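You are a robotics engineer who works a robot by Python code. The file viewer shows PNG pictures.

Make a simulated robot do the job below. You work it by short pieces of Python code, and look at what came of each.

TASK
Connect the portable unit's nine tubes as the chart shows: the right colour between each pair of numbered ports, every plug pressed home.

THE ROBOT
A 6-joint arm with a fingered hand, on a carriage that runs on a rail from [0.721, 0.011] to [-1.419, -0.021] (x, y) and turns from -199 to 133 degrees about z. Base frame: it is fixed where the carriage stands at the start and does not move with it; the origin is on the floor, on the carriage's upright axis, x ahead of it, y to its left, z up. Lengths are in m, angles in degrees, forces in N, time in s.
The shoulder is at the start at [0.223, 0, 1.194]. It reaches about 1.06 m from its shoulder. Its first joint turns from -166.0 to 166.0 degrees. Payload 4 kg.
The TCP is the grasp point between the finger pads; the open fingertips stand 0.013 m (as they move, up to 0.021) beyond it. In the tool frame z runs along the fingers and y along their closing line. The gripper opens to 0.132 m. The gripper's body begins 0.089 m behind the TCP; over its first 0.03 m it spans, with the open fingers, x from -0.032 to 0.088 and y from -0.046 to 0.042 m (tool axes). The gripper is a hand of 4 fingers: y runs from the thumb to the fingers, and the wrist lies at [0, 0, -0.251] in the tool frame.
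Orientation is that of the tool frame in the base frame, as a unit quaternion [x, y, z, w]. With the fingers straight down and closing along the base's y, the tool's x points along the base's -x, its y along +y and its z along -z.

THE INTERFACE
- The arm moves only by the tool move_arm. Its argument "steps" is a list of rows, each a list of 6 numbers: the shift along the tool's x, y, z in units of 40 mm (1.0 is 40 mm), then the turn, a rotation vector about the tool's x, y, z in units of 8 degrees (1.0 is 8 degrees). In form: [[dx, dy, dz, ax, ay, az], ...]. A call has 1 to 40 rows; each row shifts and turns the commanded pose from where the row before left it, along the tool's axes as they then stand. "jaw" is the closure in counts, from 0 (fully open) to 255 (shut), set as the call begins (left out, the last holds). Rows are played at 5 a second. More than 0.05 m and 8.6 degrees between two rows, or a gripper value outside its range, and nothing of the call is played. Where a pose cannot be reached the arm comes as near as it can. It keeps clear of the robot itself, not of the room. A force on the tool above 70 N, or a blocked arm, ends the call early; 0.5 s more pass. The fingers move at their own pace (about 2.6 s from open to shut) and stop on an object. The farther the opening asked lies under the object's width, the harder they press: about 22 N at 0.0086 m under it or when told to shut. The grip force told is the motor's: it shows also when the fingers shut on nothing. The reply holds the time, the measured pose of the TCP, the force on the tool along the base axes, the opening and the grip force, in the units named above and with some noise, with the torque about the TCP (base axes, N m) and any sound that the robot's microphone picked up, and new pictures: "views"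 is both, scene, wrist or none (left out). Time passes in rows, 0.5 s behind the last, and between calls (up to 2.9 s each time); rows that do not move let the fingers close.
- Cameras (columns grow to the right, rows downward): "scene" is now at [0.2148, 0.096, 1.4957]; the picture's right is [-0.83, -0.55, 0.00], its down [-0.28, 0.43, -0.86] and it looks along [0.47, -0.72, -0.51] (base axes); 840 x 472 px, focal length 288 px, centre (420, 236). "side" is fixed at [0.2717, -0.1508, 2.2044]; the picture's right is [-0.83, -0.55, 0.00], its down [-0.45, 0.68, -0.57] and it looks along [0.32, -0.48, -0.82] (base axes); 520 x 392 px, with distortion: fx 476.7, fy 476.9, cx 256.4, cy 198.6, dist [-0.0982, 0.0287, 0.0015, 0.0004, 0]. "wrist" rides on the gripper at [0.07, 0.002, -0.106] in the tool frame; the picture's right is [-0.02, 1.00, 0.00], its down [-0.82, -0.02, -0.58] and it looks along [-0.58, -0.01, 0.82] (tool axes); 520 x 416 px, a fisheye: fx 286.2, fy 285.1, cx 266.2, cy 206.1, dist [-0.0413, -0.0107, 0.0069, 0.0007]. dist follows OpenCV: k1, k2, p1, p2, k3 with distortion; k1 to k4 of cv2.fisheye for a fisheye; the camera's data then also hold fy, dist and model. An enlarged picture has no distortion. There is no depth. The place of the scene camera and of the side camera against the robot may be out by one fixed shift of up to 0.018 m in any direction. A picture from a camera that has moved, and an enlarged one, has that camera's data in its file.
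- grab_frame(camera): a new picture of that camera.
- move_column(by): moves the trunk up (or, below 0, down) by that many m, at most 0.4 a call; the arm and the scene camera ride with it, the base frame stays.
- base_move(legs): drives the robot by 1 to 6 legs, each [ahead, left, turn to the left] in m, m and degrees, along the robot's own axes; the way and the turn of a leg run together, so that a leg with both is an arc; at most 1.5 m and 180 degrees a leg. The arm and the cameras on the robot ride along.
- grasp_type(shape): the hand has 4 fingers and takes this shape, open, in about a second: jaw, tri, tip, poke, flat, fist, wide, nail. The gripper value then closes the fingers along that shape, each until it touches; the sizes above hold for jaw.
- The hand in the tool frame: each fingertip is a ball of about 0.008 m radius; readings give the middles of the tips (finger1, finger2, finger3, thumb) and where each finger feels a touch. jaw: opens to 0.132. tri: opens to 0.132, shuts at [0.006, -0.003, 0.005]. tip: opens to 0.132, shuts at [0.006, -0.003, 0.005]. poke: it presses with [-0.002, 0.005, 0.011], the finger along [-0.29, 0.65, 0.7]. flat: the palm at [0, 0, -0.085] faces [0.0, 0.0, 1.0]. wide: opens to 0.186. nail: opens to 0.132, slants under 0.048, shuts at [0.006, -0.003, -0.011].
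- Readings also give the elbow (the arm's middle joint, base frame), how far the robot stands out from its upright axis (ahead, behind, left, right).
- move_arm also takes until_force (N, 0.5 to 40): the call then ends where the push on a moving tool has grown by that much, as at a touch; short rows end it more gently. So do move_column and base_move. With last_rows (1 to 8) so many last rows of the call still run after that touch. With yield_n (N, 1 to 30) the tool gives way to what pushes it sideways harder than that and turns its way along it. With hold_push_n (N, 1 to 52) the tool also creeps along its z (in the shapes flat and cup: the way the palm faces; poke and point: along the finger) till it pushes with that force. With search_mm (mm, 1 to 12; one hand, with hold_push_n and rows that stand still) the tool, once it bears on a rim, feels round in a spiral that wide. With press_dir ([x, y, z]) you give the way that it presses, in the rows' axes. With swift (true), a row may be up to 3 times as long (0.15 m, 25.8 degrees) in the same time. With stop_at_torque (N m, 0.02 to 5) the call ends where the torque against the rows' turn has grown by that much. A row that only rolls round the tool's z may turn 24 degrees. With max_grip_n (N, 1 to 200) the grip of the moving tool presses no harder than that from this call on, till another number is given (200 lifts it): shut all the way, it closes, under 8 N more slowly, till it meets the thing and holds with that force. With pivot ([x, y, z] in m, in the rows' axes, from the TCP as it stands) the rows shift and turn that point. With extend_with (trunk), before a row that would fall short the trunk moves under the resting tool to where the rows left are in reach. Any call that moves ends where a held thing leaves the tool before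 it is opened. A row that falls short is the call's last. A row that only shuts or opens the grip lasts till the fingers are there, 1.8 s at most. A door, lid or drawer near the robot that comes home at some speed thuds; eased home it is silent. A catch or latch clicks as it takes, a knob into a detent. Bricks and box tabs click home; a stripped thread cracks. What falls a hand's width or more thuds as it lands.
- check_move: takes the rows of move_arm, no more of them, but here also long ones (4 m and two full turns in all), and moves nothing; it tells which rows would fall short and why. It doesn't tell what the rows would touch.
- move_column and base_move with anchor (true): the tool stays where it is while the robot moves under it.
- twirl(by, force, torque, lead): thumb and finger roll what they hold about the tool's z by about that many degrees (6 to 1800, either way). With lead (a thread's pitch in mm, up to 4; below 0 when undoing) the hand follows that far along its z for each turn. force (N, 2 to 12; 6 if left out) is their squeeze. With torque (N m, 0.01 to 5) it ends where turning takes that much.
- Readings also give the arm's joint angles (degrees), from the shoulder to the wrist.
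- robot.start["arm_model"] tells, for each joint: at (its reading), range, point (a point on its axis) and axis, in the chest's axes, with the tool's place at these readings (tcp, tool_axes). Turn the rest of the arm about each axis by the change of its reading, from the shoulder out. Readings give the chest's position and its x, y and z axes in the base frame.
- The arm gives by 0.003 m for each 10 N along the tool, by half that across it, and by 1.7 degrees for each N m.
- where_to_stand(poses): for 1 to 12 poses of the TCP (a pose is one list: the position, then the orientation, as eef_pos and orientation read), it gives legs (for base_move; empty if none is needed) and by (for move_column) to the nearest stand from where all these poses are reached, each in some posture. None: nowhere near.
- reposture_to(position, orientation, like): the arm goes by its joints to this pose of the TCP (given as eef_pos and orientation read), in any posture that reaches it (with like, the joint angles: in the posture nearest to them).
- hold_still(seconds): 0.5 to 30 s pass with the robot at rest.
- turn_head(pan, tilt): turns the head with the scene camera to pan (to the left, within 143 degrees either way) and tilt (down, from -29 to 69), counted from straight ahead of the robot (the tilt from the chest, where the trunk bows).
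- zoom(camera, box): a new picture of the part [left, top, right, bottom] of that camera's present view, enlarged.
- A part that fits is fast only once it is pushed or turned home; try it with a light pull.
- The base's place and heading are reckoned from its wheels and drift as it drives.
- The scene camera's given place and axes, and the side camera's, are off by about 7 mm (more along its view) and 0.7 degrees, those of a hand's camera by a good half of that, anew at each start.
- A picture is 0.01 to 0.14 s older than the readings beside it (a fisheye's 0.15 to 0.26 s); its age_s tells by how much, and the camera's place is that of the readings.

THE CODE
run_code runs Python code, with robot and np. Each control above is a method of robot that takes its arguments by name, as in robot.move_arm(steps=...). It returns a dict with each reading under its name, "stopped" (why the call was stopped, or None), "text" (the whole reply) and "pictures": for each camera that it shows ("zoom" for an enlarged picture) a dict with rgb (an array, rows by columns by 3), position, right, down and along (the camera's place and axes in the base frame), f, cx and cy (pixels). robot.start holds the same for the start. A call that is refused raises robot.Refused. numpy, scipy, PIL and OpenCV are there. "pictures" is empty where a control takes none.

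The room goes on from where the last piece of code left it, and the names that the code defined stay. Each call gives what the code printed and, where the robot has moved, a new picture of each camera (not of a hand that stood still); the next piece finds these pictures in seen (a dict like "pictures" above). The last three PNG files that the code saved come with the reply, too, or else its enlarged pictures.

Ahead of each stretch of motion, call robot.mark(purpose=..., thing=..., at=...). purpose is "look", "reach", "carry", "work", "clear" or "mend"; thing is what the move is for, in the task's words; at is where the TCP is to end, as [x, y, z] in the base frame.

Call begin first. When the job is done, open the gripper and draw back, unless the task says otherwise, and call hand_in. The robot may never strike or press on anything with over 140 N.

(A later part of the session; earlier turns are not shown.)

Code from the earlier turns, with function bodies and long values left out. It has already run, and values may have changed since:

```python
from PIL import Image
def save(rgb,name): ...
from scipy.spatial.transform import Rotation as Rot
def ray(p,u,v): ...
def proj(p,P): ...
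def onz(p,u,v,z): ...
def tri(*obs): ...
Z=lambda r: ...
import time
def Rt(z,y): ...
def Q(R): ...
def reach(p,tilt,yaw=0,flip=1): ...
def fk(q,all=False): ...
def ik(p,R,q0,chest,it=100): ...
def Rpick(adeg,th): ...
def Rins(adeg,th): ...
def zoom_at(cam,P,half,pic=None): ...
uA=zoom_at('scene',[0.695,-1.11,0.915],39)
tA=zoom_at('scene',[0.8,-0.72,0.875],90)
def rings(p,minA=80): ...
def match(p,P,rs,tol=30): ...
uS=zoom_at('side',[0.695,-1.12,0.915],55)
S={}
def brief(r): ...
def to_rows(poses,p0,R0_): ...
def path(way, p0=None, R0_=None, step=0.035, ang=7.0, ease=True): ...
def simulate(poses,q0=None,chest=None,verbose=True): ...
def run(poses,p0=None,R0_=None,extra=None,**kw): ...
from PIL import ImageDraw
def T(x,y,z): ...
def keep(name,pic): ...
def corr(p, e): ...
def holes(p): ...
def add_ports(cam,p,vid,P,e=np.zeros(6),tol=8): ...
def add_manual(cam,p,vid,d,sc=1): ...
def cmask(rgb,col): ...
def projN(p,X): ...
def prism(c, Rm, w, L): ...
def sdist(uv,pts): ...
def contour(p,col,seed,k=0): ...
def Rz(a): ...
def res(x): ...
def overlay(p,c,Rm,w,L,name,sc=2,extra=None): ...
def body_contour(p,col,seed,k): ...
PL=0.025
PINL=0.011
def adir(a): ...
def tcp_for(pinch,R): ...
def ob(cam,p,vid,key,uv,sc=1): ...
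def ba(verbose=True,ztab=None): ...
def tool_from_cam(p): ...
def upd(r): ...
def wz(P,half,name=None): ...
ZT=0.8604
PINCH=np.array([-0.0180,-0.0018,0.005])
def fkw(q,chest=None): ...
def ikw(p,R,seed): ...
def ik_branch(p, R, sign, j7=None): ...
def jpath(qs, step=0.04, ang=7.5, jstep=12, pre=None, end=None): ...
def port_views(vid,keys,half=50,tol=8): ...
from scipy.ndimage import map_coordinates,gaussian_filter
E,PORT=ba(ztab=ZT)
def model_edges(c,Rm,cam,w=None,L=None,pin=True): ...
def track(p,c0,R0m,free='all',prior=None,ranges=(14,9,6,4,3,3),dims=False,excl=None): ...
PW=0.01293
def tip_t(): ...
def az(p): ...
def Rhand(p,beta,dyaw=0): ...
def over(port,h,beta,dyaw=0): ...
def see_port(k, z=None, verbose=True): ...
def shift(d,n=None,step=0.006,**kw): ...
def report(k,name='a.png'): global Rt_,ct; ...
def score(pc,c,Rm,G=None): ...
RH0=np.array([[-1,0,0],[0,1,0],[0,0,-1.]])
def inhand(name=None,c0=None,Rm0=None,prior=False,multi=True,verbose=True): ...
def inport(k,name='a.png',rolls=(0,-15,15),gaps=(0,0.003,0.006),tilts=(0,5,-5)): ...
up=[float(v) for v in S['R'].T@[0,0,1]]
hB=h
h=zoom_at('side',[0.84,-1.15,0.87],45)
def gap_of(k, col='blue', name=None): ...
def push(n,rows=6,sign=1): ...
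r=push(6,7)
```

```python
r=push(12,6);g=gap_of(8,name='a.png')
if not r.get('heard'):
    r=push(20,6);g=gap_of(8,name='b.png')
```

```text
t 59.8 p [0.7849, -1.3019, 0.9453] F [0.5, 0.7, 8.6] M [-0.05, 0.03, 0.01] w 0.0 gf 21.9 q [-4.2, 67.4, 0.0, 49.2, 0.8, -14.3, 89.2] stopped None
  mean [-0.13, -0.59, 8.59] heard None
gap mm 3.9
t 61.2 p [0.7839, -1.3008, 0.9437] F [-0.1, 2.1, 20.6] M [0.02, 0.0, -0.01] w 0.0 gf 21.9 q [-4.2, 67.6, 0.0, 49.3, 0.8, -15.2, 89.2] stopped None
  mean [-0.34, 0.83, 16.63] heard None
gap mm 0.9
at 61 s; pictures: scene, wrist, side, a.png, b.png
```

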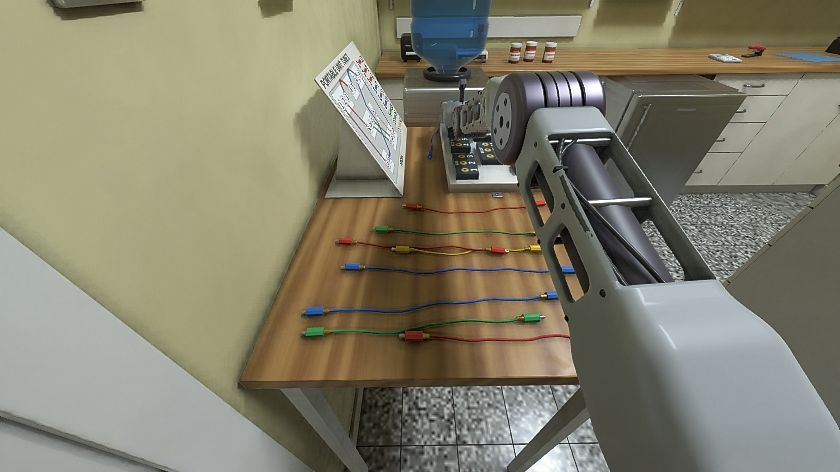

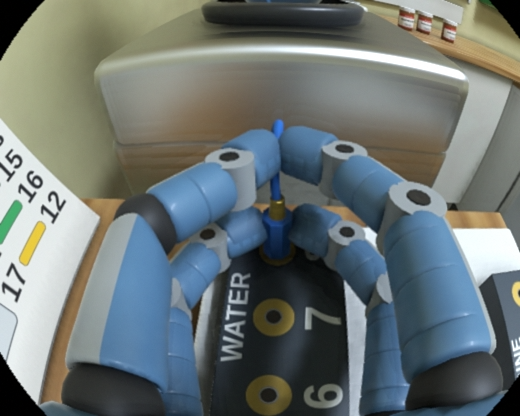

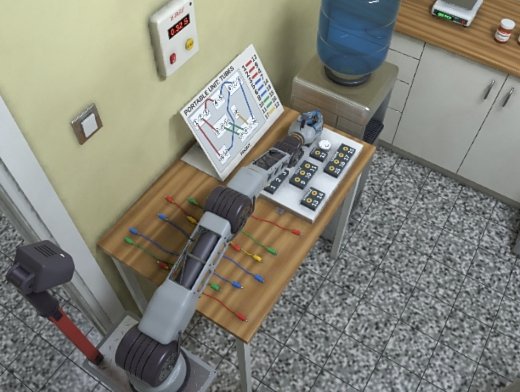

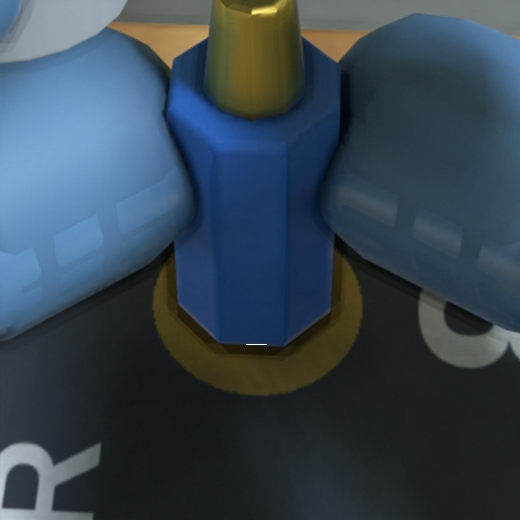

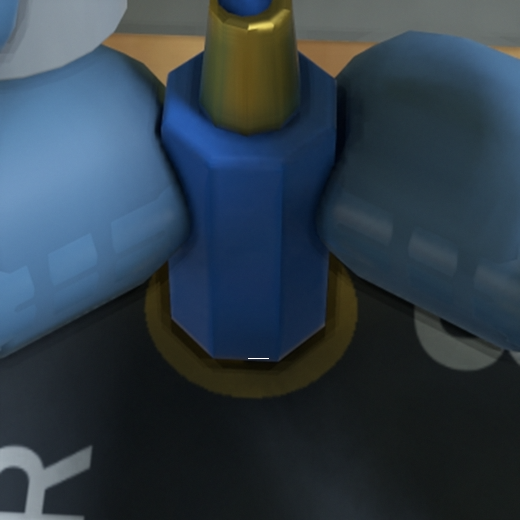

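```python
print(r['text'][-200:],[k for k in r.keys()])
r=push(1,7);print(r['text'][-120:]);g=gap_of(8,name='a.png')
```

```text
.2]
stands out: [1.334, 0.3, 0.255, 2.346]
chest position: [0.7005, -0.2976, 1.0039]
chest axes: [[0.0118, -0.9999, 0.001], [0.9999, 0.0118, 0.0001], [-0.0001, 0.001, 1.0]]
head pan, tilt: [0.0, 42.1] ['stopped', 'text', 'time', 'eef_pos', 'orientation', 'wrist_force', 'mean force', 'moment', 'gripper_width', 'finger_force', 'shape', 'fingertips', 'touch', 'joint angles', 'elbow', "joints allow a turn about the tool's z of", 'trunk travel left (down, up)', 'robot x, y, heading', 'stands out', 'chest position', 'chest axes', 'head pan, tilt', 'pictures']
t 62.8 p [0.7846, -1.3009, 0.9458] F [-0.2, 0.6, 2.2] M [-0.05, -0.01, 0.06] w 0.0 gf 22.4 q [-4.2, 67.2, 0.0, 49.3, 0.8, -13.8, 89.2] stopped None
  mean [-0.23, 0.15, 5.98] heard None
, 1.0037]
chest axes: [[0.0118, -0.9999, 0.0001], [0.9999, 0.0118, 0.0], [0.0, 0.0001, 1.0]]
head pan, tilt: [0.0, 42.1]
gap mm 2.0
at 63 s; pictures: scene, wrist, side, a.png
```

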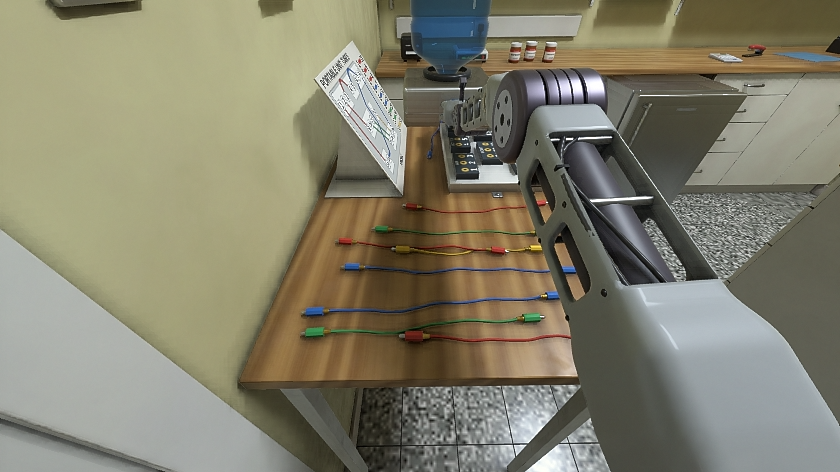

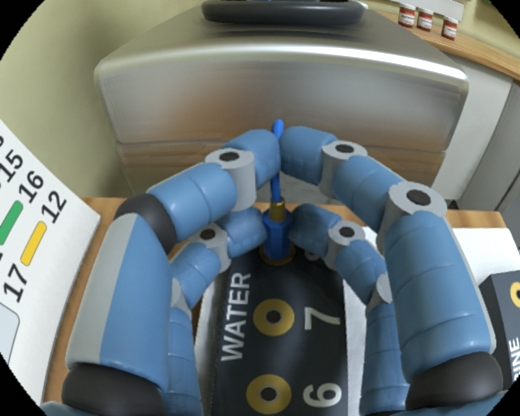

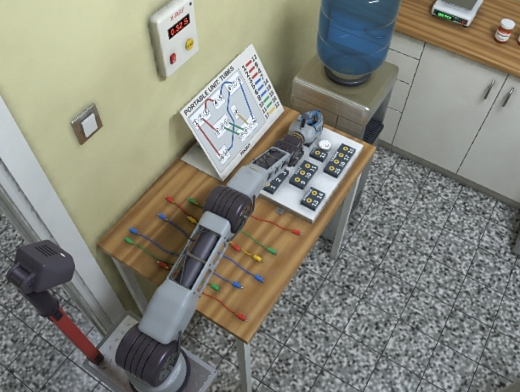

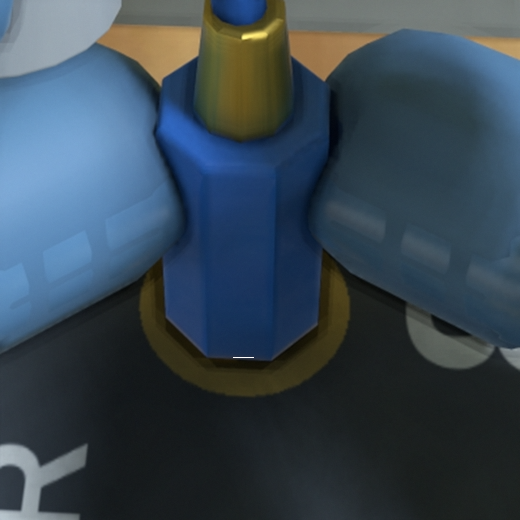

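```python
def ring_vis(k,col='blue',name=None):
    # width of ring that shows in front of the plug, in mm on the port's plane (home: about 3.7)
    z=wz(PORT[k]+[0,0,0.008],43);pc=corr(z,E['wrist']);P=PORT[k]
    h=(pc['position']-P)*[1,1,0];h/=np.linalg.norm(h);sd=np.cross([0,0,1],h)
    im=gaussian_filter(np.asarray(z['rgb']).astype(float),(0.7,1.5,0));out=[]
    ss=np.arange(0.0135,-0.012,-0.00005)
    for o in np.arange(-0.003,0.0031,0.001):
        uv=projN(pc,P+o*sd+np.outer(ss,h))-0.5
        c=np.array([map_coordinates(im[...,j],[uv[:,1],uv[:,0]],order=1) for j in range(3)]).T;n=c/np.maximum(c.sum(1,keepdims=True),1)
        ring=(n[:,0]-n[:,2]>0.1)&(n[:,1]-n[:,2]>0.08)
        f={'blue':(n[:,2]-n[:,0]>0.2),'red':n[:,0]-n[:,1]>0.25,'green':n[:,1]-n[:,0]>0.15}[col]&(c.sum(1)>60)
        if ring.any():
            i=np.argmax(ring);f[:i]=False
            if f.any():out.append((ss[i],ss[i]-ss[np.argmax(f)]))
    out=np.array(out);v=out[np.argsort(-out[:,0])[:3],1].mean()*1000
    print('ring showing mm',round(v,2),(out[:,1]*1000).round(1))
    if name:save(z['rgb'],name)
    return v
ring_vis(8)
robot.mark(purpose='work',thing='check the blue plug in port 8 with a light pull',at=list(S['p']))
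r=push(2,6,-1);ring_vis(8,name='a.png')
```

```text
ring showing mm 3.75 [3.5 3.7 3.7 3.7 3.5 3.8 4.4]
t 64.3 p [0.7847, -1.3027, 0.9462] F [0.7, 0.3, -4.5] M [-0.02, -0.01, -0.03] w 0.0 gf 21.3 q [-4.2, 67.1, 0.0, 49.0, 0.8, -13.3, 89.2] stopped None
  mean [-0.18, -0.46, -0.72] heard None
ring showing mm 3.97 [3.6 3.8 4.  3.9 3.9 3.6 4.4]
at 64 s; pictures: scene, wrist, side, a.png
```

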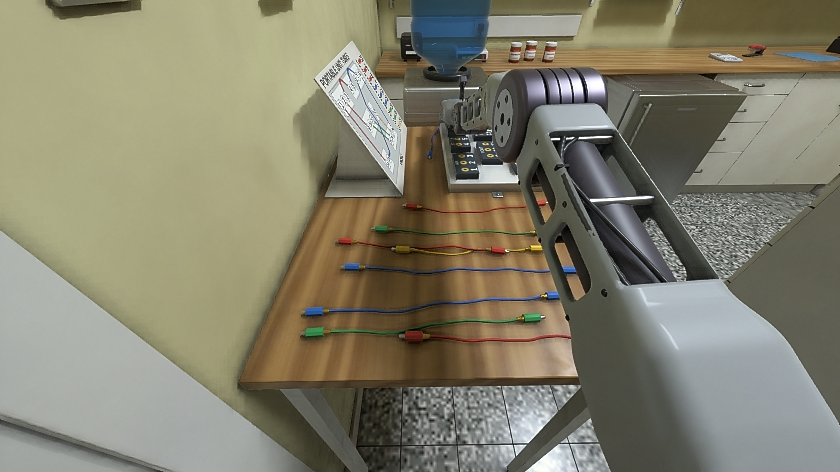

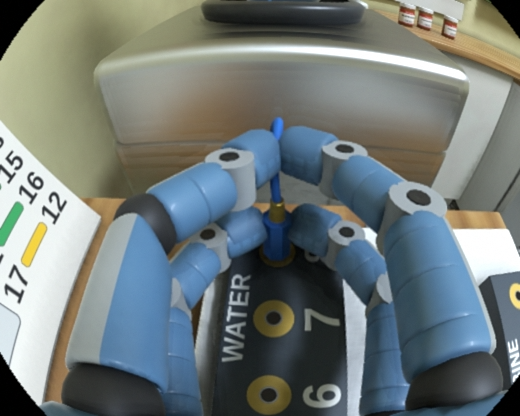

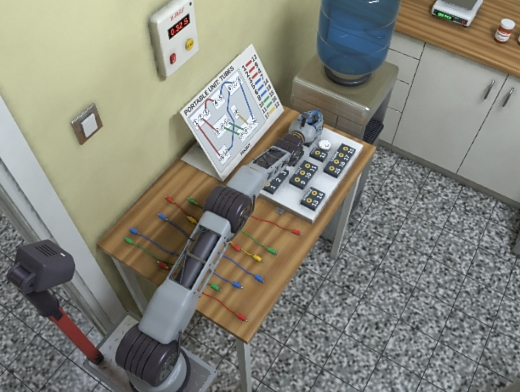

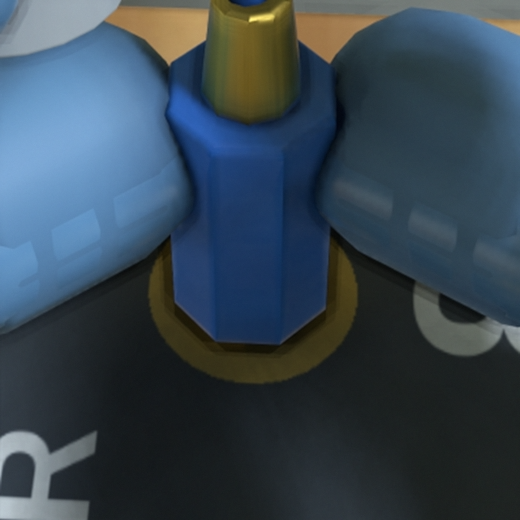

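```python
robot.mark(purpose='clear',thing='blue plug in port 8',at=list(S['p']))
r=shift([0,0,-0.004],n=1);ring_vis(8)
r=upd(robot.move_arm(steps=[[0]*6]*2,jaw=200));brief(r);ring_vis(8,name='a.png')
```

```text
t 64.7 p [0.7847, -1.3023, 0.9465] F [-0.6, -0.4, -0.2] M [-0.04, 0.02, -0.01] w 0.0 gf 22.1 q [-4.2, 67.0, 0.0, 49.2, 0.8, -13.7, 89.2] stopped None
  moved mm [1.1 0.2 1.6] asked [ 0.  0. -4.]
ring showing mm 4.87 [4.7 4.9 4.8 4.8 4.5 5.3 5.8]
t 65.9 p [0.7855, -1.3008, 0.9467] F [-0.1, -0.3, -1.2] M [0.0, -0.05, 0.0] w 0.0294 gf 0.0 q [-4.2, 67.0, 0.0, 49.4, 0.8, -13.6, 89.2] stopped None
ring showing mm 4.6 [4.5 4.6 4.6 4.5 4.2 5.  5.5]
at 66 s; pictures: scene, wrist, side, a.png
```

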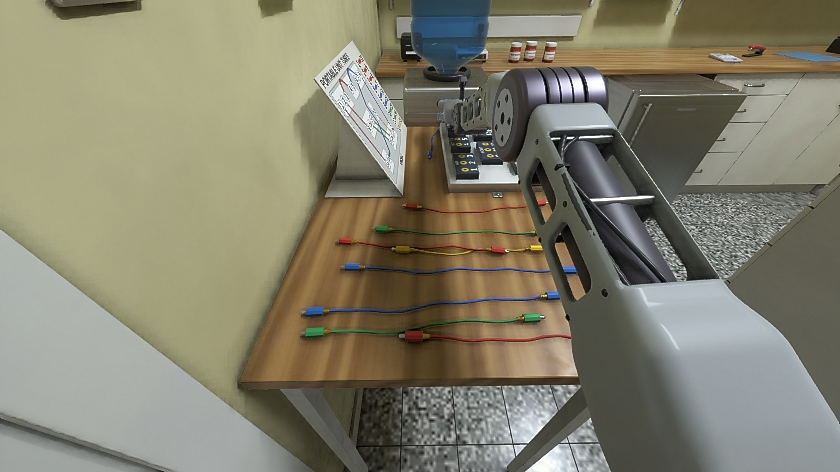

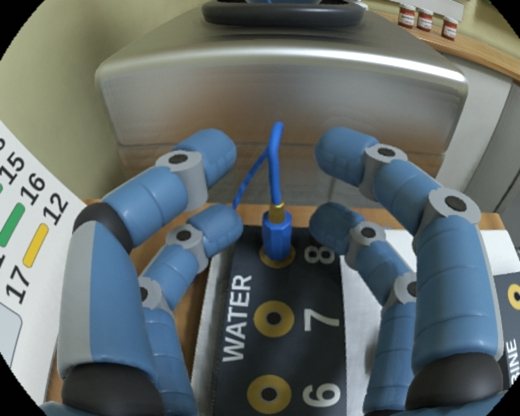

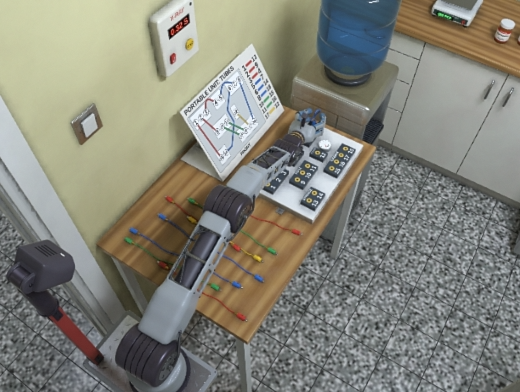

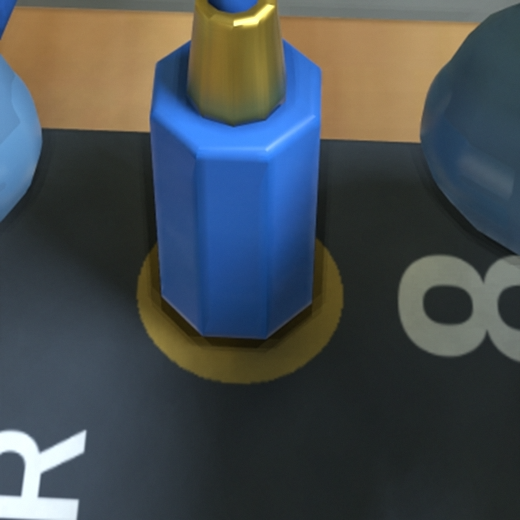

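```python
robot.mark(purpose='mend',thing='lift the blue plug clear of port 8 and seat it afresh',at=list(S['p']+[0,0,0.014]))
r=upd(robot.move_arm(steps=[[0]*6]*5,jaw=255));brief(r)
r=shift([0,0,0.016],step=0.003);print(r['text'][-100:])
ct,Rt_=inhand('a.png',c0=(-0.0245,-0.001,0.005),Rm0=RH0@Rot.from_euler('y',12,degrees=True).as_matrix())
P8=see_port(8);print((T(*tip_t())-P8)*1000,S['R']@Rt_[:,0],(RH0@Rot.from_euler('y',12,degrees=True).as_matrix())[:,0])
z=wz(PORT[8]+[0,0,0.012],48);save(z['rgb'],'b.png')
```

```text
t 68.3 p [0.7852, -1.3018, 0.9463] F [-0.4, -0.1, -0.4] M [-0.01, 0.04, -0.01] w 0.0 gf 21.9 q [-4.2, 67.0, 0.0, 49.3, 1.0, -13.6, 89.0] stopped None
t 69.9 p [0.786, -1.3003, 0.9621] F [0.1, 0.1, 0.4] M [0.01, 0.02, 0.0] w 0.0 gf 21.7 q [-4.3, 65.8, 0.0, 49.5, 1.2, -12.6, 88.8] stopped None
  moved mm [-0.2  2.4 13.9] asked [ 0.  0. 16.]
.0118, -0.9999, 0.0], [0.9999, 0.0118, 0.0], [0.0, 0.0, 1.0]]
head pan, tilt: [0.0, 42.1]
heard: pop
in hand: centre [-0.0234 -0.0013  0.0055] pitch 6.3 side -0.3 roll 0.3 tip [-0.0467 -0.0014  0.008 ] score 979 med 0.21
port 8 [ 0.7848 -1.2986  0.9085] off mm [0.6 0.5 0. ] ring d 18.01 n 384
[0.8033 1.9692 5.6468] [-0.0043  0.1102 -0.9939] [-0.9781  0.      0.2079]
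at 73 s; pictures: scene, wrist, side, a.png, b.png
```

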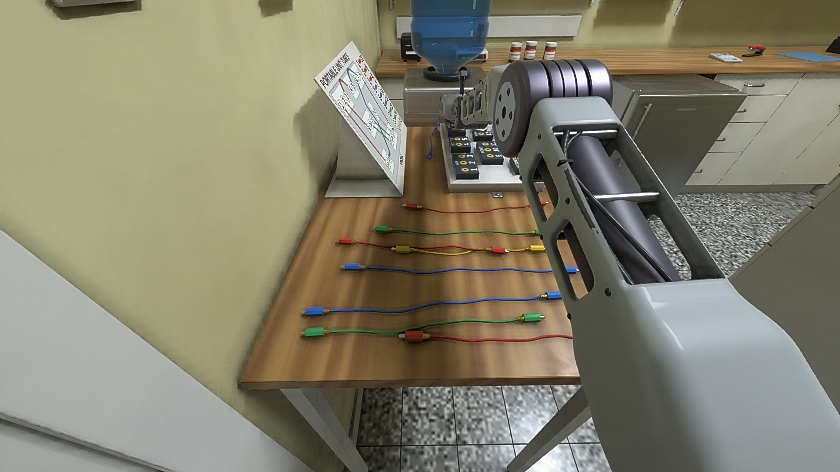

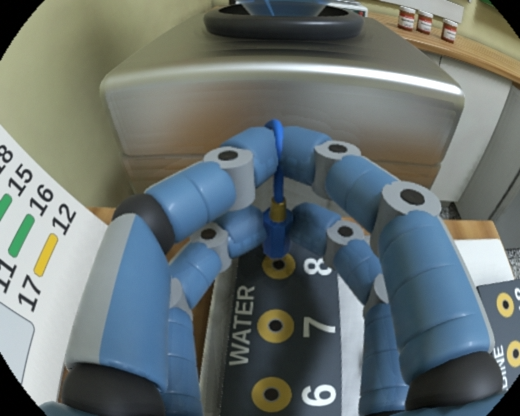

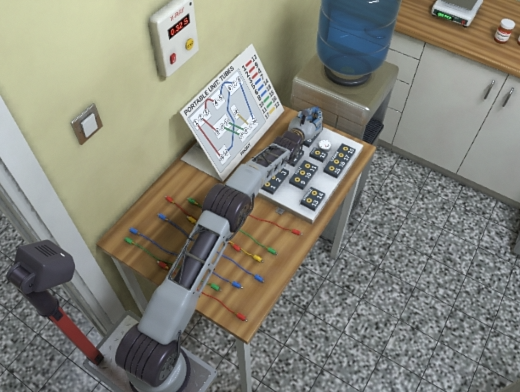

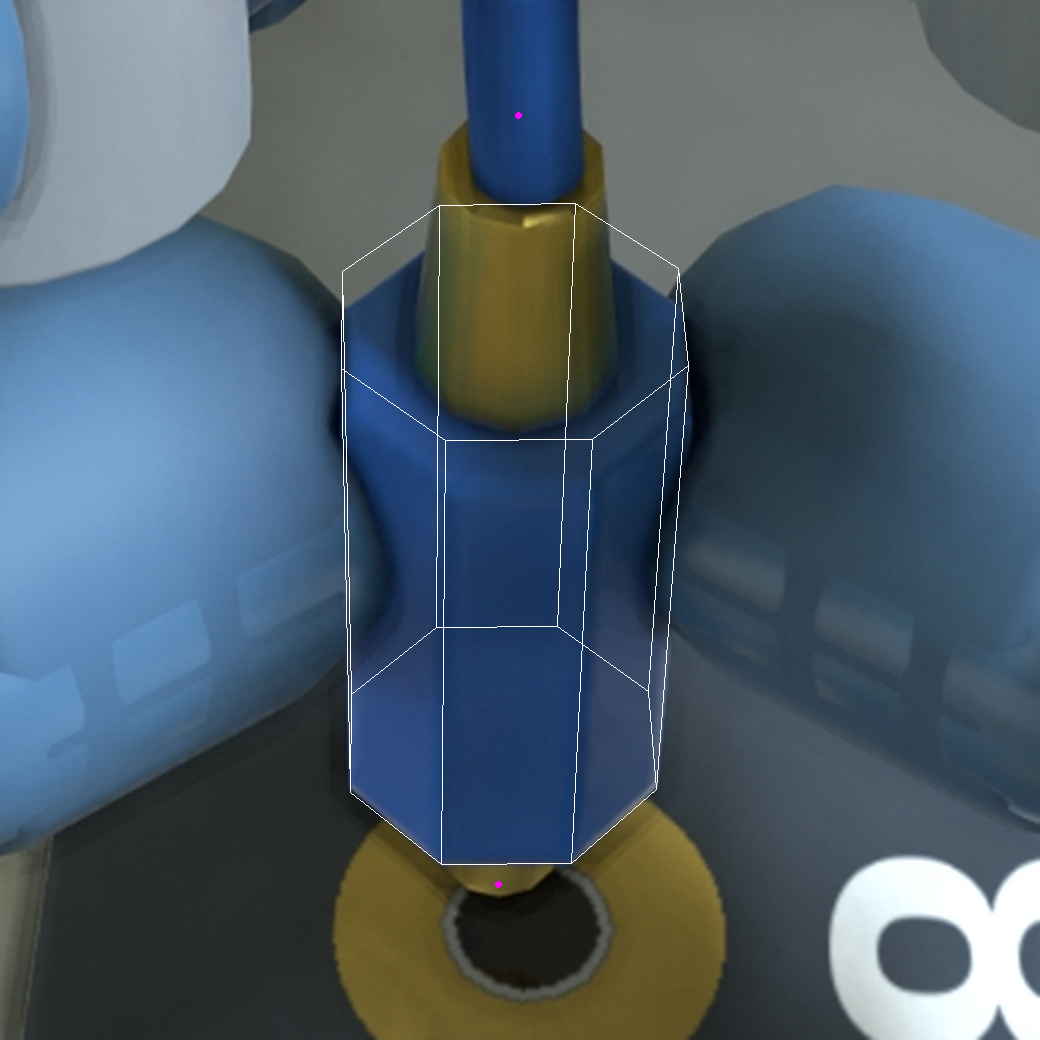

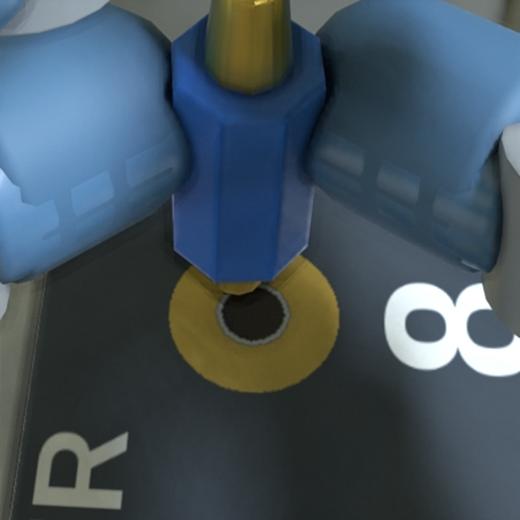

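```python
def score(pc,c,Rm,G=None):
    im=G;Ed=model_edges(c,Rm,pc['position']);uv=projN(pc,prism(c,Rm,PW,PL));tot=0
    for a,b,wt in Ed:
        d=uv[b]-uv[a];ln=np.linalg.norm(d)
        if ln<4:continue
        n=np.array([-d[1],d[0]])/ln;q=uv[a]+np.outer(np.linspace(0.1,0.9,9),d)-0.5
        f=lambda q:np.array([map_coordinates(im[...,k],[q[:,1],q[:,0]],order=1,mode='nearest') for k in range(3)])
        g=np.max([np.linalg.norm(f(q+n*(1+o))-f(q-n*(1-o)),axis=0)/2 for o in (-1,0,1)],axis=0)
        tot+=wt**2*np.minimum(g,5).mean()*(1 if b-a==8 else min(1,ln/45))
    return tot*10
def inhand(name=None,c0=None,pitch=3,verbose=True,wide=False,**kw):
    z=wz(T(-0.022,-0.001,0.006),43);pc=corr(z,E['wrist']);G=gaussian_filter(np.asarray(pc['rgb']).astype(float),(1,1,0))
    G2=gaussian_filter(np.asarray(pc['rgb']).astype(float),(2.5,2.5,0))
    gy,gx=np.gradient(G2,axis=0),np.gradient(G2,axis=1)
    cb=np.array(c0 if c0 is not None else (-0.024,-0.0018,0.0075));cand=[]
    for ro in ((0,-15,15) if not wide else np.arange(-22.5,22,7.5)):
      for pi in pitch+np.arange(-12,12.1,3):
       for si in (-4,0,4):
        Rm=S['R']@RH0@Rot.from_euler('y',pi,degrees=True).as_matrix()@Rot.from_euler('z',si,degrees=True).as_matrix()@Rot.from_euler('x',ro,degrees=True).as_matrix()
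        Ed=[(a,b) for a,b,wt in model_edges(T(*cb),Rm,pc['position']) if wt==1];A=np.array(Ed);V0=prism([0,0,0],Rm,PW,PL)
        for dx in np.arange(-0.007,0.0071,0.0005):
          for dy in (-0.0007,0,0.0007):
            c=T(*(cb+[dx,dy,0]));uv=projN(pc,V0+c);d=uv[A[:,1]]-uv[A[:,0]];n=d[:,::-1]*[-1,1]/np.linalg.norm(d,axis=1)[:,None]
            q=np.clip((uv[A[:,0]][:,None]+np.array([.15,.35,.65,.85])[None,:,None]*d[:,None]).astype(int),0,519)
            g=np.linalg.norm(gx[q[...,1],q[...,0]]*n[:,None,0:1]+gy[q[...,1],q[...,0]]*n[:,None,1:2],axis=2)
            cand.append((np.minimum(g,2.5).sum(),c,Rm))
    cand.sort(key=lambda x:-x[0]);best=None
    for _,c,Rm in cand[:8]:
        try:c,Rm,info=track(pc,c,Rm,ranges=(7,5,3,3),prior=lambda c,Rm:[((S['R'].T@(c-S['p']))[2]-cb[2])/0.002])
        except Exception as ex:continue
        sc=score(pc,c,Rm,G)
        if best is None or sc>best[0]:best=(sc,c,Rm,info)
    sc,c,Rm,info=best
    ct=S['R'].T@(c-S['p']);Rt_=S['R'].T@Rm;tip=ct+Rt_[:,0]*(PL/2+PINL)
    if verbose:print('in hand: centre',ct,'pitch',np.degrees(np.arctan2(Rt_[2,0],-Rt_[0,0])).round(1),'side',np.degrees(Rt_[1,0]).round(1),'roll',np.degrees(np.arctan2(Rt_[1,2],-Rt_[2,2])).round(1),'tip',tip,'score',round(sc),'med',round(info['med'],2))
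    if name:overlay(pc,c,Rm,PW,PL,name)
    return ct,Rt_
t0=time.time();ct,Rt_=inhand('a.png',c0=(-0.0245,-0.001,0.005),pitch=10);print(time.time()-t0)
print((T(*tip_t())-P8)*1000,S['R']@Rt_[:,0])
```

```text
in hand: centre [-0.0235 -0.002   0.0055] pitch 13.4 side -0.9 roll 2.5 tip [-0.0464 -0.0024  0.0109] score 485 med 0.21
15.302498579025269
[ 2.0042 -0.8613  5.3822] [ 0.0165 -0.0122 -0.9998]
at 76 s; pictures: a.png
```

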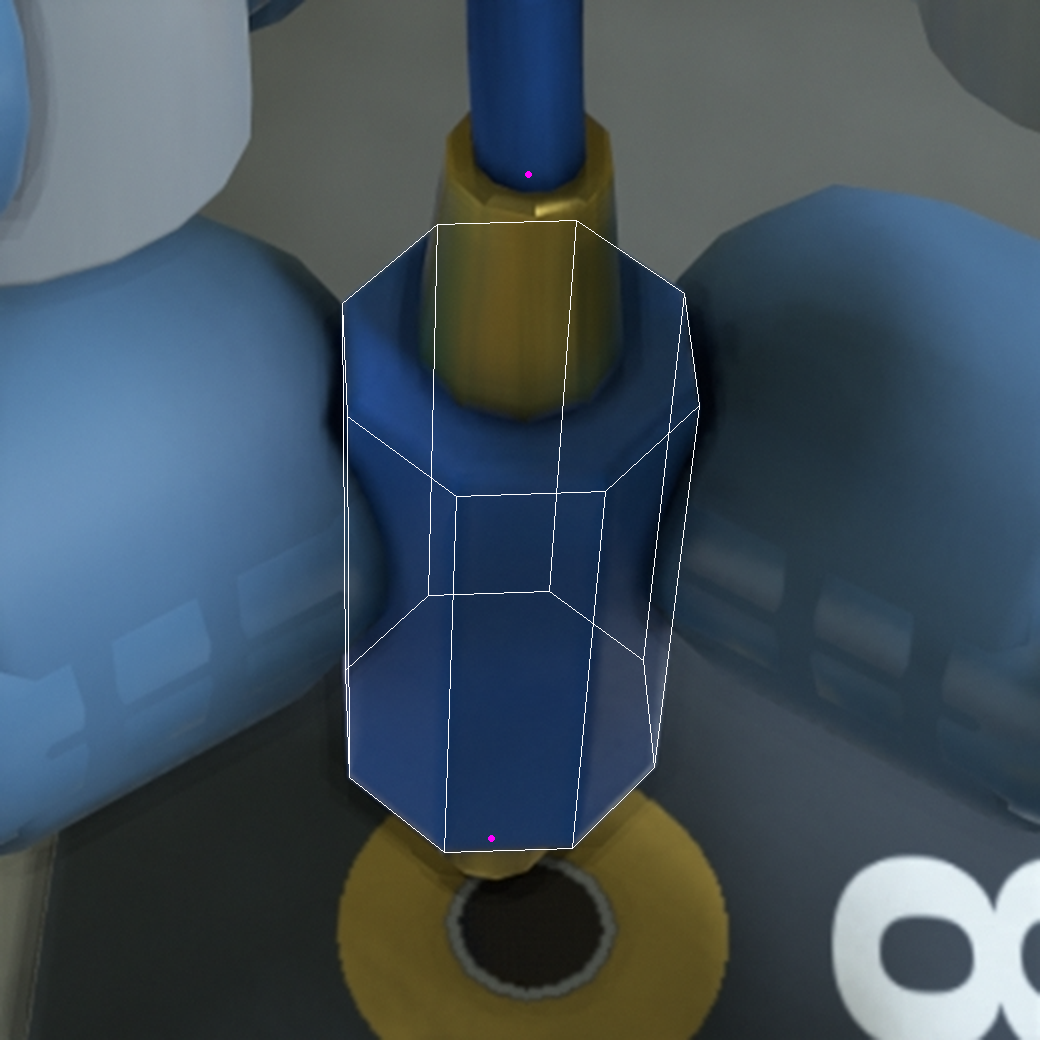

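```python
robot.mark(purpose='work',thing='press the blue plug home in port 8',at=list(S['p']+[-0.002,0.001,-0.015]))
r=shift([-0.0021,0.0007,-0.003],n=1)
z=wz(PORT[8]+[0,0,0.012],48);save(z['rgb'],'a.png')
r=shift([0,0,-0.007],n=2)
z=wz(PORT[8]+[0,0,0.012],48);save(z['rgb'],'b.png')
if r['wrist_force'][2]<3:
    r=push(16,8);ring_vis(8,name='c.png');print(r['text'][-60:])
```

```text
t 76.5 p [0.783, -1.3, 0.957] F [-0.5, 0.3, -0.5] M [-0.01, -0.01, -0.01] w 0.0 gf 21.3 q [-4.1, 66.0, 0.0, 49.6, 0.5, -12.9, 89.4] stopped None
  moved mm [-0.6 -1.9 -3.7] asked [-2.1  0.7 -3. ]
t 77.5 p [0.7835, -1.3007, 0.9516] F [0.3, 0.8, 0.6] M [0.0, 0.02, -0.02] w 0.0 gf 22.2 q [-4.1, 66.5, 0.0, 49.6, 0.5, -13.5, 89.5] stopped None
  moved mm [-0.7  0.9 -6.4] asked [ 0.  0. -7.]
t 79.5 p [0.7834, -1.2995, 0.9421] F [1.5, -2.2, 13.3] M [-0.06, -0.01, 0.0] w 0.0 gf 21.7 q [-4.1, 67.3, 0.0, 49.9, 0.4, -15.1, 89.6] stopped None
  mean [0.22, -0.37, 9.27] heard snap
ring showing mm 3.32 [3.1 3.4 3.4 3.3 3.3 3.  4.1]
 [0.0, 0.0006, 1.0]]
head pan, tilt: [0.0, 42.1]
heard: snap
at 79 s; pictures: scene, wrist, side, a.png, b.png, c.png
```

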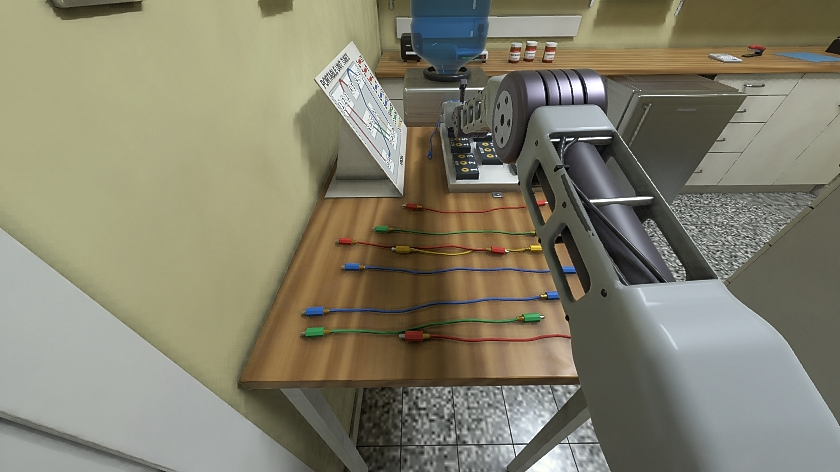

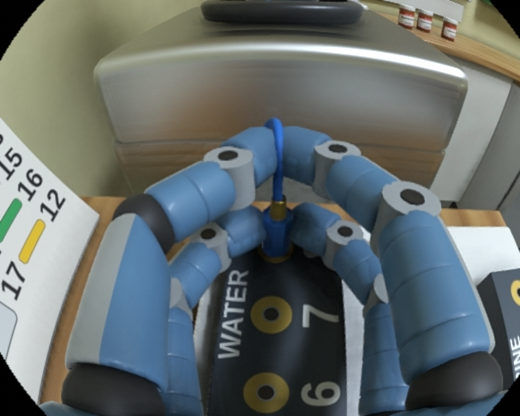

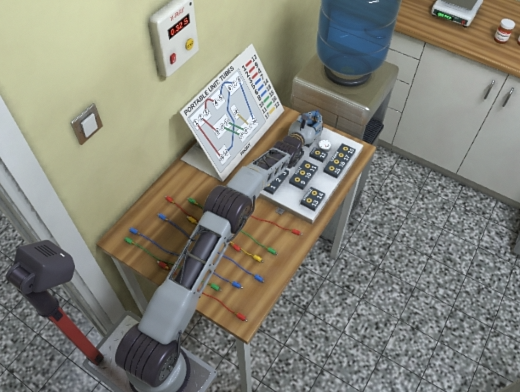

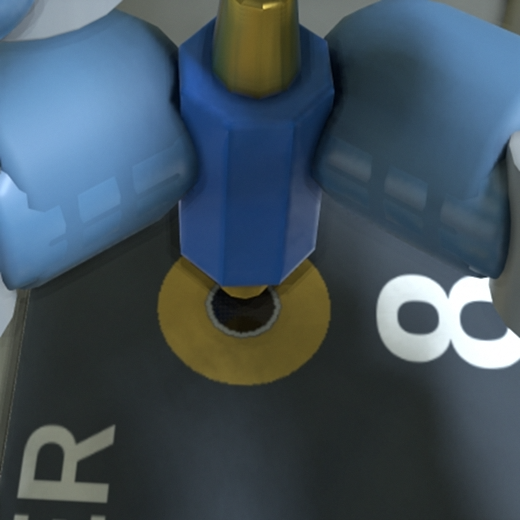

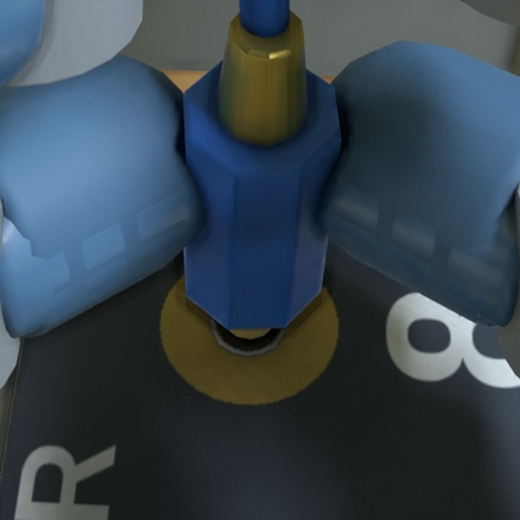

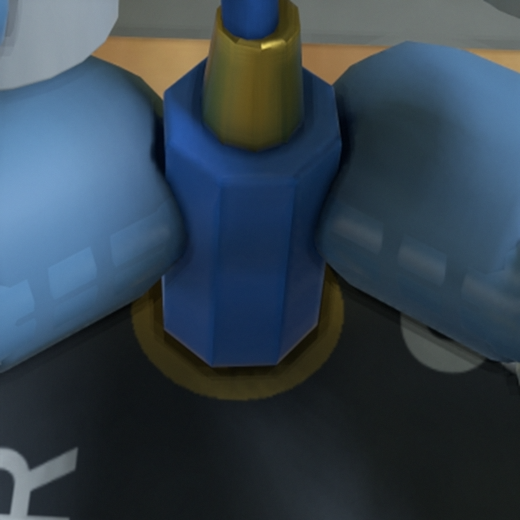

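```python
robot.mark(purpose='clear',thing='blue plug in port 8',at=list(S['p']+[0,0.02,0.05]))
r=shift([0,0,0.006],n=1)
r=shift([0,0,0.002],n=1,jaw=190,extra=[[0]*6]);ring_vis(8,name='a.png')
scp=corr(robot.grab_frame(camera='scene')['pictures']['scene'],E['scene'])
hc=corr(hB,E['scene']);print(onz(hc,400,187,ZT+0.0065),onz(hc,398,211,ZT+0.0065),onz(hc,408,165,ZT+0.0065))
h=zoom_at('scene',[0.86,-1.12,0.87],39);save(h['rgb'],'b.png');hB=h
```

```text
t 79.8 p [0.7834, -1.2997, 0.9426] F [0.3, 0.3, 5.3] M [-0.03, 0.01, -0.03] w 0.0 gf 21.8 q [-4.1, 67.2, 0.0, 49.8, 0.4, -14.7, 89.6] stopped None
  moved mm [-0.7 -1.1  0.1] asked [0. 0. 6.]
t 80.7 p [0.7837, -1.3004, 0.9409] F [-0.1, -0.1, 0.4] M [0.0, 0.0, -0.04] w 0.0344 gf 0.1 q [-4.1, 67.2, 0.0, 49.8, 0.4, -14.6, 89.6] stopped None
  moved mm [ 0.9  1.1 -3.7] asked [0. 0. 2.]
ring showing mm 3.18 [2.9 3.1 3.2 3.2 3.1 3.  4. ]
[ 0.862  -1.1466  0.8669] [ 0.8634 -1.1212  0.8669] [ 0.8575 -1.1709  0.8669]
at 81 s; pictures: scene, wrist, side, a.png, b.png
```

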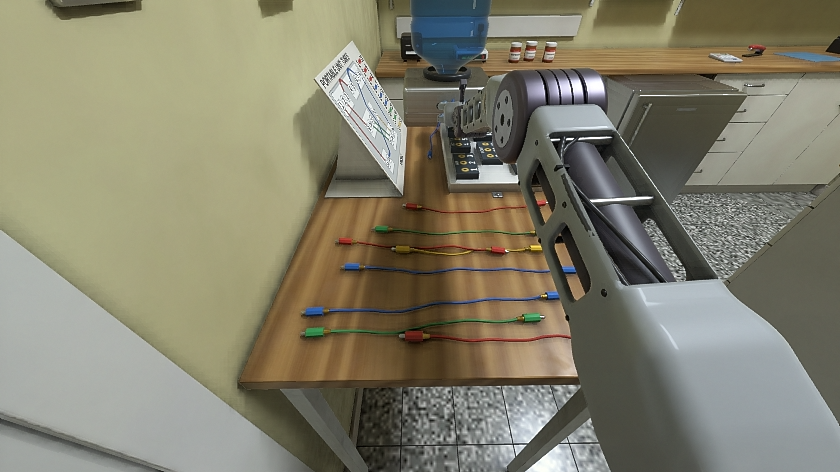

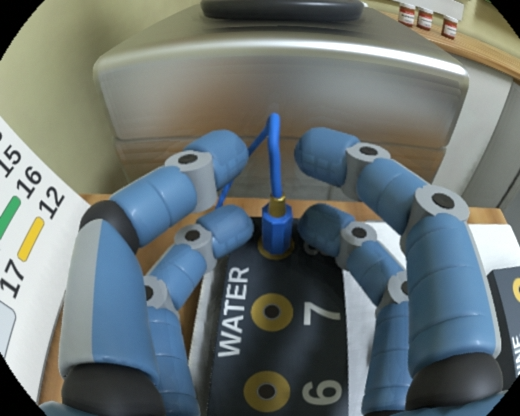

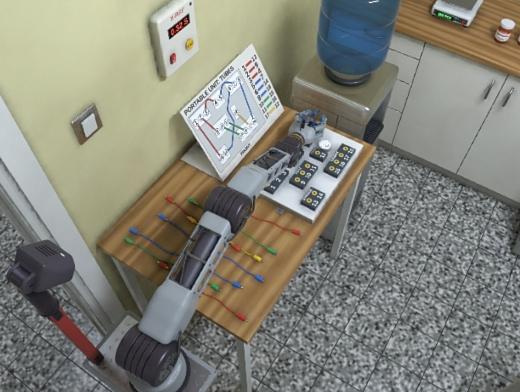

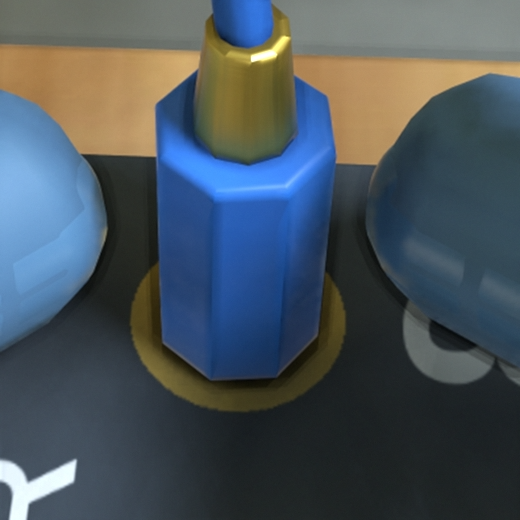

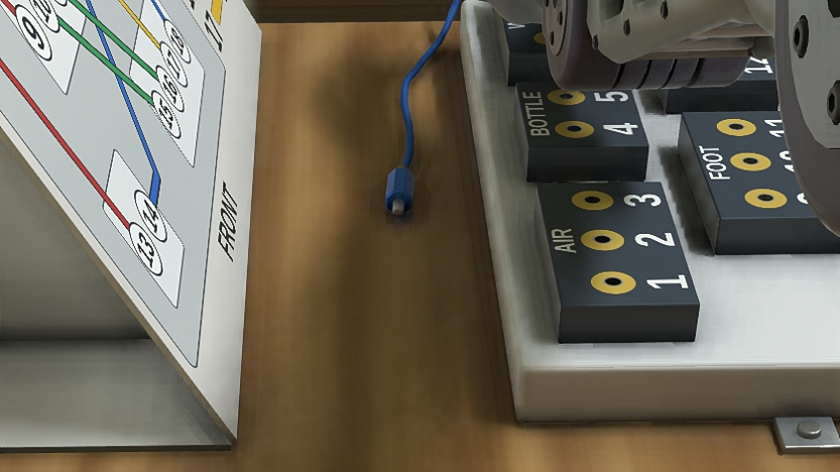

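```python
uAc=corr(uA,E['scene']);uSc=corr(uS,E['side'])
print('plate corners',[onz(uAc,*uv,0.893).round(4) for uv in [(214,431),(668,424),(173,69),(518,65)]])
print(tri((uAc,214,431),(uSc,62,281)),tri((uAc,352,409),(uSc,130,299)))
for nm,uvs in dict(AIR=[(243,384),(353,383),(229,267),(328,265)],BOTTLE=[(222,232),(319,230),(215,165),(307,164)],WATER=[(209,135),(299,133),(200,52),(284,51)],FOOT=[(371,302),(476,301),(349,196),(443,195)],GAUGE=[(338,162),(431,161),(334,134),(424,133)],SYR=[(531,359),(642,358),(508,282),(611,281)],TURB=[(473,194),(572,193),(437,76),(524,75)]).items():
    X=np.array([onz(uAc,*uv,0.9085) for uv in uvs]);print(nm,X[:,0].min().round(3),X[:,0].max().round(3),X[:,1].min().round(3),X[:,1].max().round(3))
print('gauge',tri((uAc,370,107),(uSc,317,125)))
pc=corr(S['wpic'],E['wrist'])
for uv in [(366,152),(438,201)]:
    o,d=ray(pc,*uv);ot=S['R'].T@(o-S['p']);dt=S['R'].T@d;print(ot+dt*(0.027-ot[0])/dt[0])
tAc=corr(tA,E['scene'])
print('chart',onz(tAc,291,97,ZT),onz(tAc,129,99,ZT))
hc=corr(hB,E['scene']);print(onz(hc,400,187,ZT+0.0065),onz(hc,398,211,ZT+0.0065),onz(hc,408,165,ZT+0.0065),'chart',onz(hc,237,441,ZT),onz(hc,262,25,ZT))
```

```text
plate corners [array([ 0.8168, -0.9383,  0.893 ]), array([ 0.5847, -0.9443,  0.893 ]), array([ 0.824 , -1.3221,  0.893 ]), array([ 0.5915, -1.3272,  0.893 ])]
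(array([ 0.8155, -0.9432,  0.8877]), [0.0013, 0.0013]) (array([ 0.745 , -0.9567,  0.8935]), [0.0008, 0.0008])
AIR 0.745 0.803 -1.065 -0.957
BOTTLE 0.749 0.805 -1.173 -1.099
WATER 0.751 0.807 -1.317 -1.208
FOOT 0.671 0.728 -1.138 -1.03
GAUGE 0.673 0.73 -1.21 -1.176
SYR 0.593 0.651 -1.05 -0.979
TURB 0.596 0.655 -1.284 -1.139
gauge (array([ 0.7017, -1.2412,  0.9076]), [0.0018, 0.0018])
[ 0.027   0.0281 -0.0119]
[ 0.027   0.0414 -0.0412]
chart [ 0.9315 -0.9304  0.8604] [ 1.1254 -0.9264  0.8604]
[ 0.862  -1.1466  0.8669] [ 0.8634 -1.1212  0.8669] [ 0.8575 -1.1709  0.8669] chart [ 0.9326 -0.933   0.8604] [ 0.9405 -1.3701  0.8604]
at 81 s; pictures: none, as the robot has not moved
```

```python
def Rgrasp(a,th=0,roll=0):
    return Rot.from_rotvec(adir(a)*np.radians(roll)).as_matrix()@Rpick(a,th)
def grasp_tcp(c,a,R,s=0.019,h=0.0095,zs=None):
    p=np.array(c)+adir(a)*(PL/2-s);p[2]=(ZT if zs is None else zs)+h
    return p-R@PINCH
c2=np.array([0.862,-1.147,ZT+0.0065]);a2=88
Rg=Rgrasp(a2,-28,6);print(Rg[:,2]);g=grasp_tcp(c2,a2,Rg,s=0.014)
pre=g+[0.002,0.005,0.035]
qp=ik_branch(pre,Rg,1,90);print(qp,ik_branch(g,Rg,1,90))
m1=S['p']+[0.002,0.03,0.035];qa=ikw(m1,Rhand(m1,15),S['q'])
m2=np.array([0.83,-1.20,0.985]);qb=ik_branch(m2,Rhand(m2,42),1,90)
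pl,Qs=jpath([qa,qb,qp],step=0.025)
print(np.c_[Qs.round(0),[p for p,_ in pl]])
print(robot.check_move(steps=to_rows(pl,S['p'],S['R']))['text'])
```

```text
[-0.1086 -0.466  -0.8781]
[-13.6962  60.482   41.5461 -15.989   53.2619 111.666 ] [-13.4594  62.831   42.0889 -16.5066  50.4212 112.4139]
[[ -4.      66.      52.       0.     -15.      90.       0.7837  -1.2933   0.9427]
 [ -4.      62.      57.       0.     -14.      90.       0.7841  -1.2778   0.9491]
 [ -4.      59.      60.      -0.     -14.      90.       0.7861  -1.2693   0.9708]
 [ -5.      57.      60.      -0.     -12.      90.       0.7894  -1.2678   0.9948]
 [ -5.      54.      60.      -0.      -4.      90.       0.7994  -1.2565   1.0097]
 [ -6.      53.      59.       0.       6.      90.       0.8094  -1.2399   1.0068]
 [ -7.      52.      59.       0.      14.      90.       0.8191  -1.2209   0.9978]
 [ -7.      51.      58.       0.      22.      90.       0.8286  -1.2023   0.9862]
 [ -8.      51.      57.      -1.      29.      91.       0.8394  -1.1858   0.9726]
 [-10.      53.      53.      -4.      37.      96.       0.851   -1.1715   0.9574]
 [-12.      56.      48.     -10.      46.     103.       0.8591  -1.1625   0.939 ]
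 [-13.      59.      43.     -14.      51.     109.       0.8621  -1.1585   0.9246]
 [-14.      60.      42.     -16.      53.     112.       0.863   -1.157    0.9179]]
every row is in reach
fingertips at the last pose, as now bent (base frame): [[0.837, -1.174, 0.926], [0.837, -1.142, 0.909], [0.888, -1.144, 0.903], [0.887, -1.176, 0.92]]
at 81 s; pictures: scene, wrist, side
```

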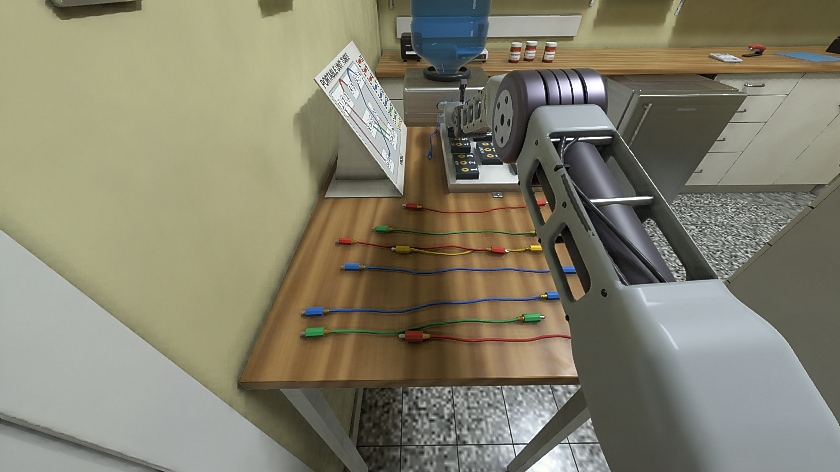

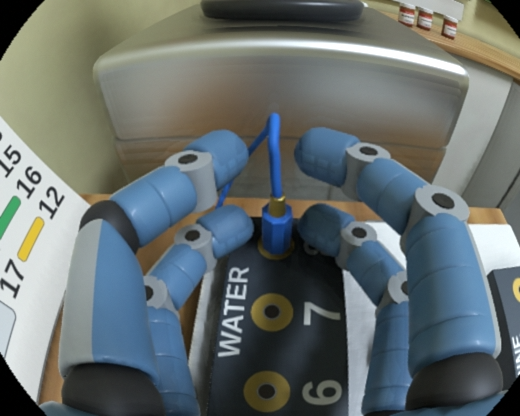

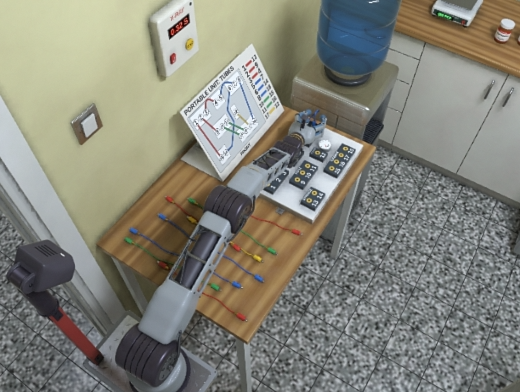

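```python
robot.mark(purpose='reach',thing='loose plug of the blue tube',at=list(g))
r=run(pl,jaw=212)
def find_plug(c0,a0,name='a.png',rng=0.014,arng=24,zc=None,half=50,tilt=False):
    c0=np.array(c0,float);c0[2]=(ZT+PW/2) if zc is None else zc
    z=wz(c0,half);pc=corr(z,E['wrist']);G=gaussian_filter(np.asarray(pc['rgb']).astype(float),(1,1,0))
    G2=gaussian_filter(np.asarray(pc['rgb']).astype(float),(3,3,0));gy,gx=np.gradient(G2,axis=0),np.gradient(G2,axis=1)
    gr=np.arange(-rng,rng+1e-6,0.0007);D=np.array([(x,y,0) for x in gr for y in gr]);cand=[];t=np.array([.15,.35,.65,.85])
    for a in a0+np.arange(-arng,arng+.1,3):
        Rm=Rz(a);A=np.array([(i,j) for i,j,wt in model_edges(c0,Rm,pc['position']) if wt==1]);V=prism(c0,Rm,PW,PL)
        uv=projN(pc,(V[None]+D[:,None]).reshape(-1,3)).reshape(len(D),16,2)
        d=uv[:,A[:,1]]-uv[:,A[:,0]];ln=np.linalg.norm(d,axis=2,keepdims=True);n=d[...,::-1]*[-1,1]/ln
        q=np.clip((uv[:,A[:,0]][:,:,None]+t[None,None,:,None]*d[:,:,None]).astype(int),0,519)
        gg=np.linalg.norm(gx[q[...,1],q[...,0]]*n[:,:,None,0:1]+gy[q[...,1],q[...,0]]*n[:,:,None,1:2],axis=3)
        s=(np.minimum(gg,8)*np.minimum(ln/40,2)).sum((1,2))
        for i in np.argsort(-s)[:2]:cand.append((s[i],c0+D[i],Rm))
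    cand.sort(key=lambda x:-x[0]);best=None
    for _,c,Rm in cand[:4]:
        c,Rm,info=track(pc,c,Rm,'table',ranges=(7,5,3,3))
        sc=score(pc,c,Rm,G)
        if best is None or sc>best[0]:best=(sc,c,Rm,info)
    sc,c,Rm,info=best;a=np.degrees(np.arctan2(Rm[1,0],Rm[0,0]))%360
    print('plug at',c,'a',round(a,1),'score',round(sc),'med',round(info['med'],2),'in tool',S['R'].T@(c-S['p']))
    if name:overlay(pc,c,Rm,PW,PL,name)
    return c,a
c2,a2=find_plug(c2,a2)
```

```text
t 83.8 p [0.8612, -1.1567, 0.9199] F [0.0, 0.0, 0.4] M [-0.02, 0.02, -0.01] w 0.0227 gf 0.1 q [-13.8, 60.7, 0.0, 41.1, -16.6, 53.8, 112.2] stopped None
  miss mm [-0.9  0.7  1.5] deg [ 0.1   0.38 -0.36]
plug at [ 0.8638 -1.1411  0.8669] a 86.1 score 399 med 0.14 in tool [-0.0378 -0.0069  0.0389]
at 84 s; pictures: scene, wrist, side, a.png
```

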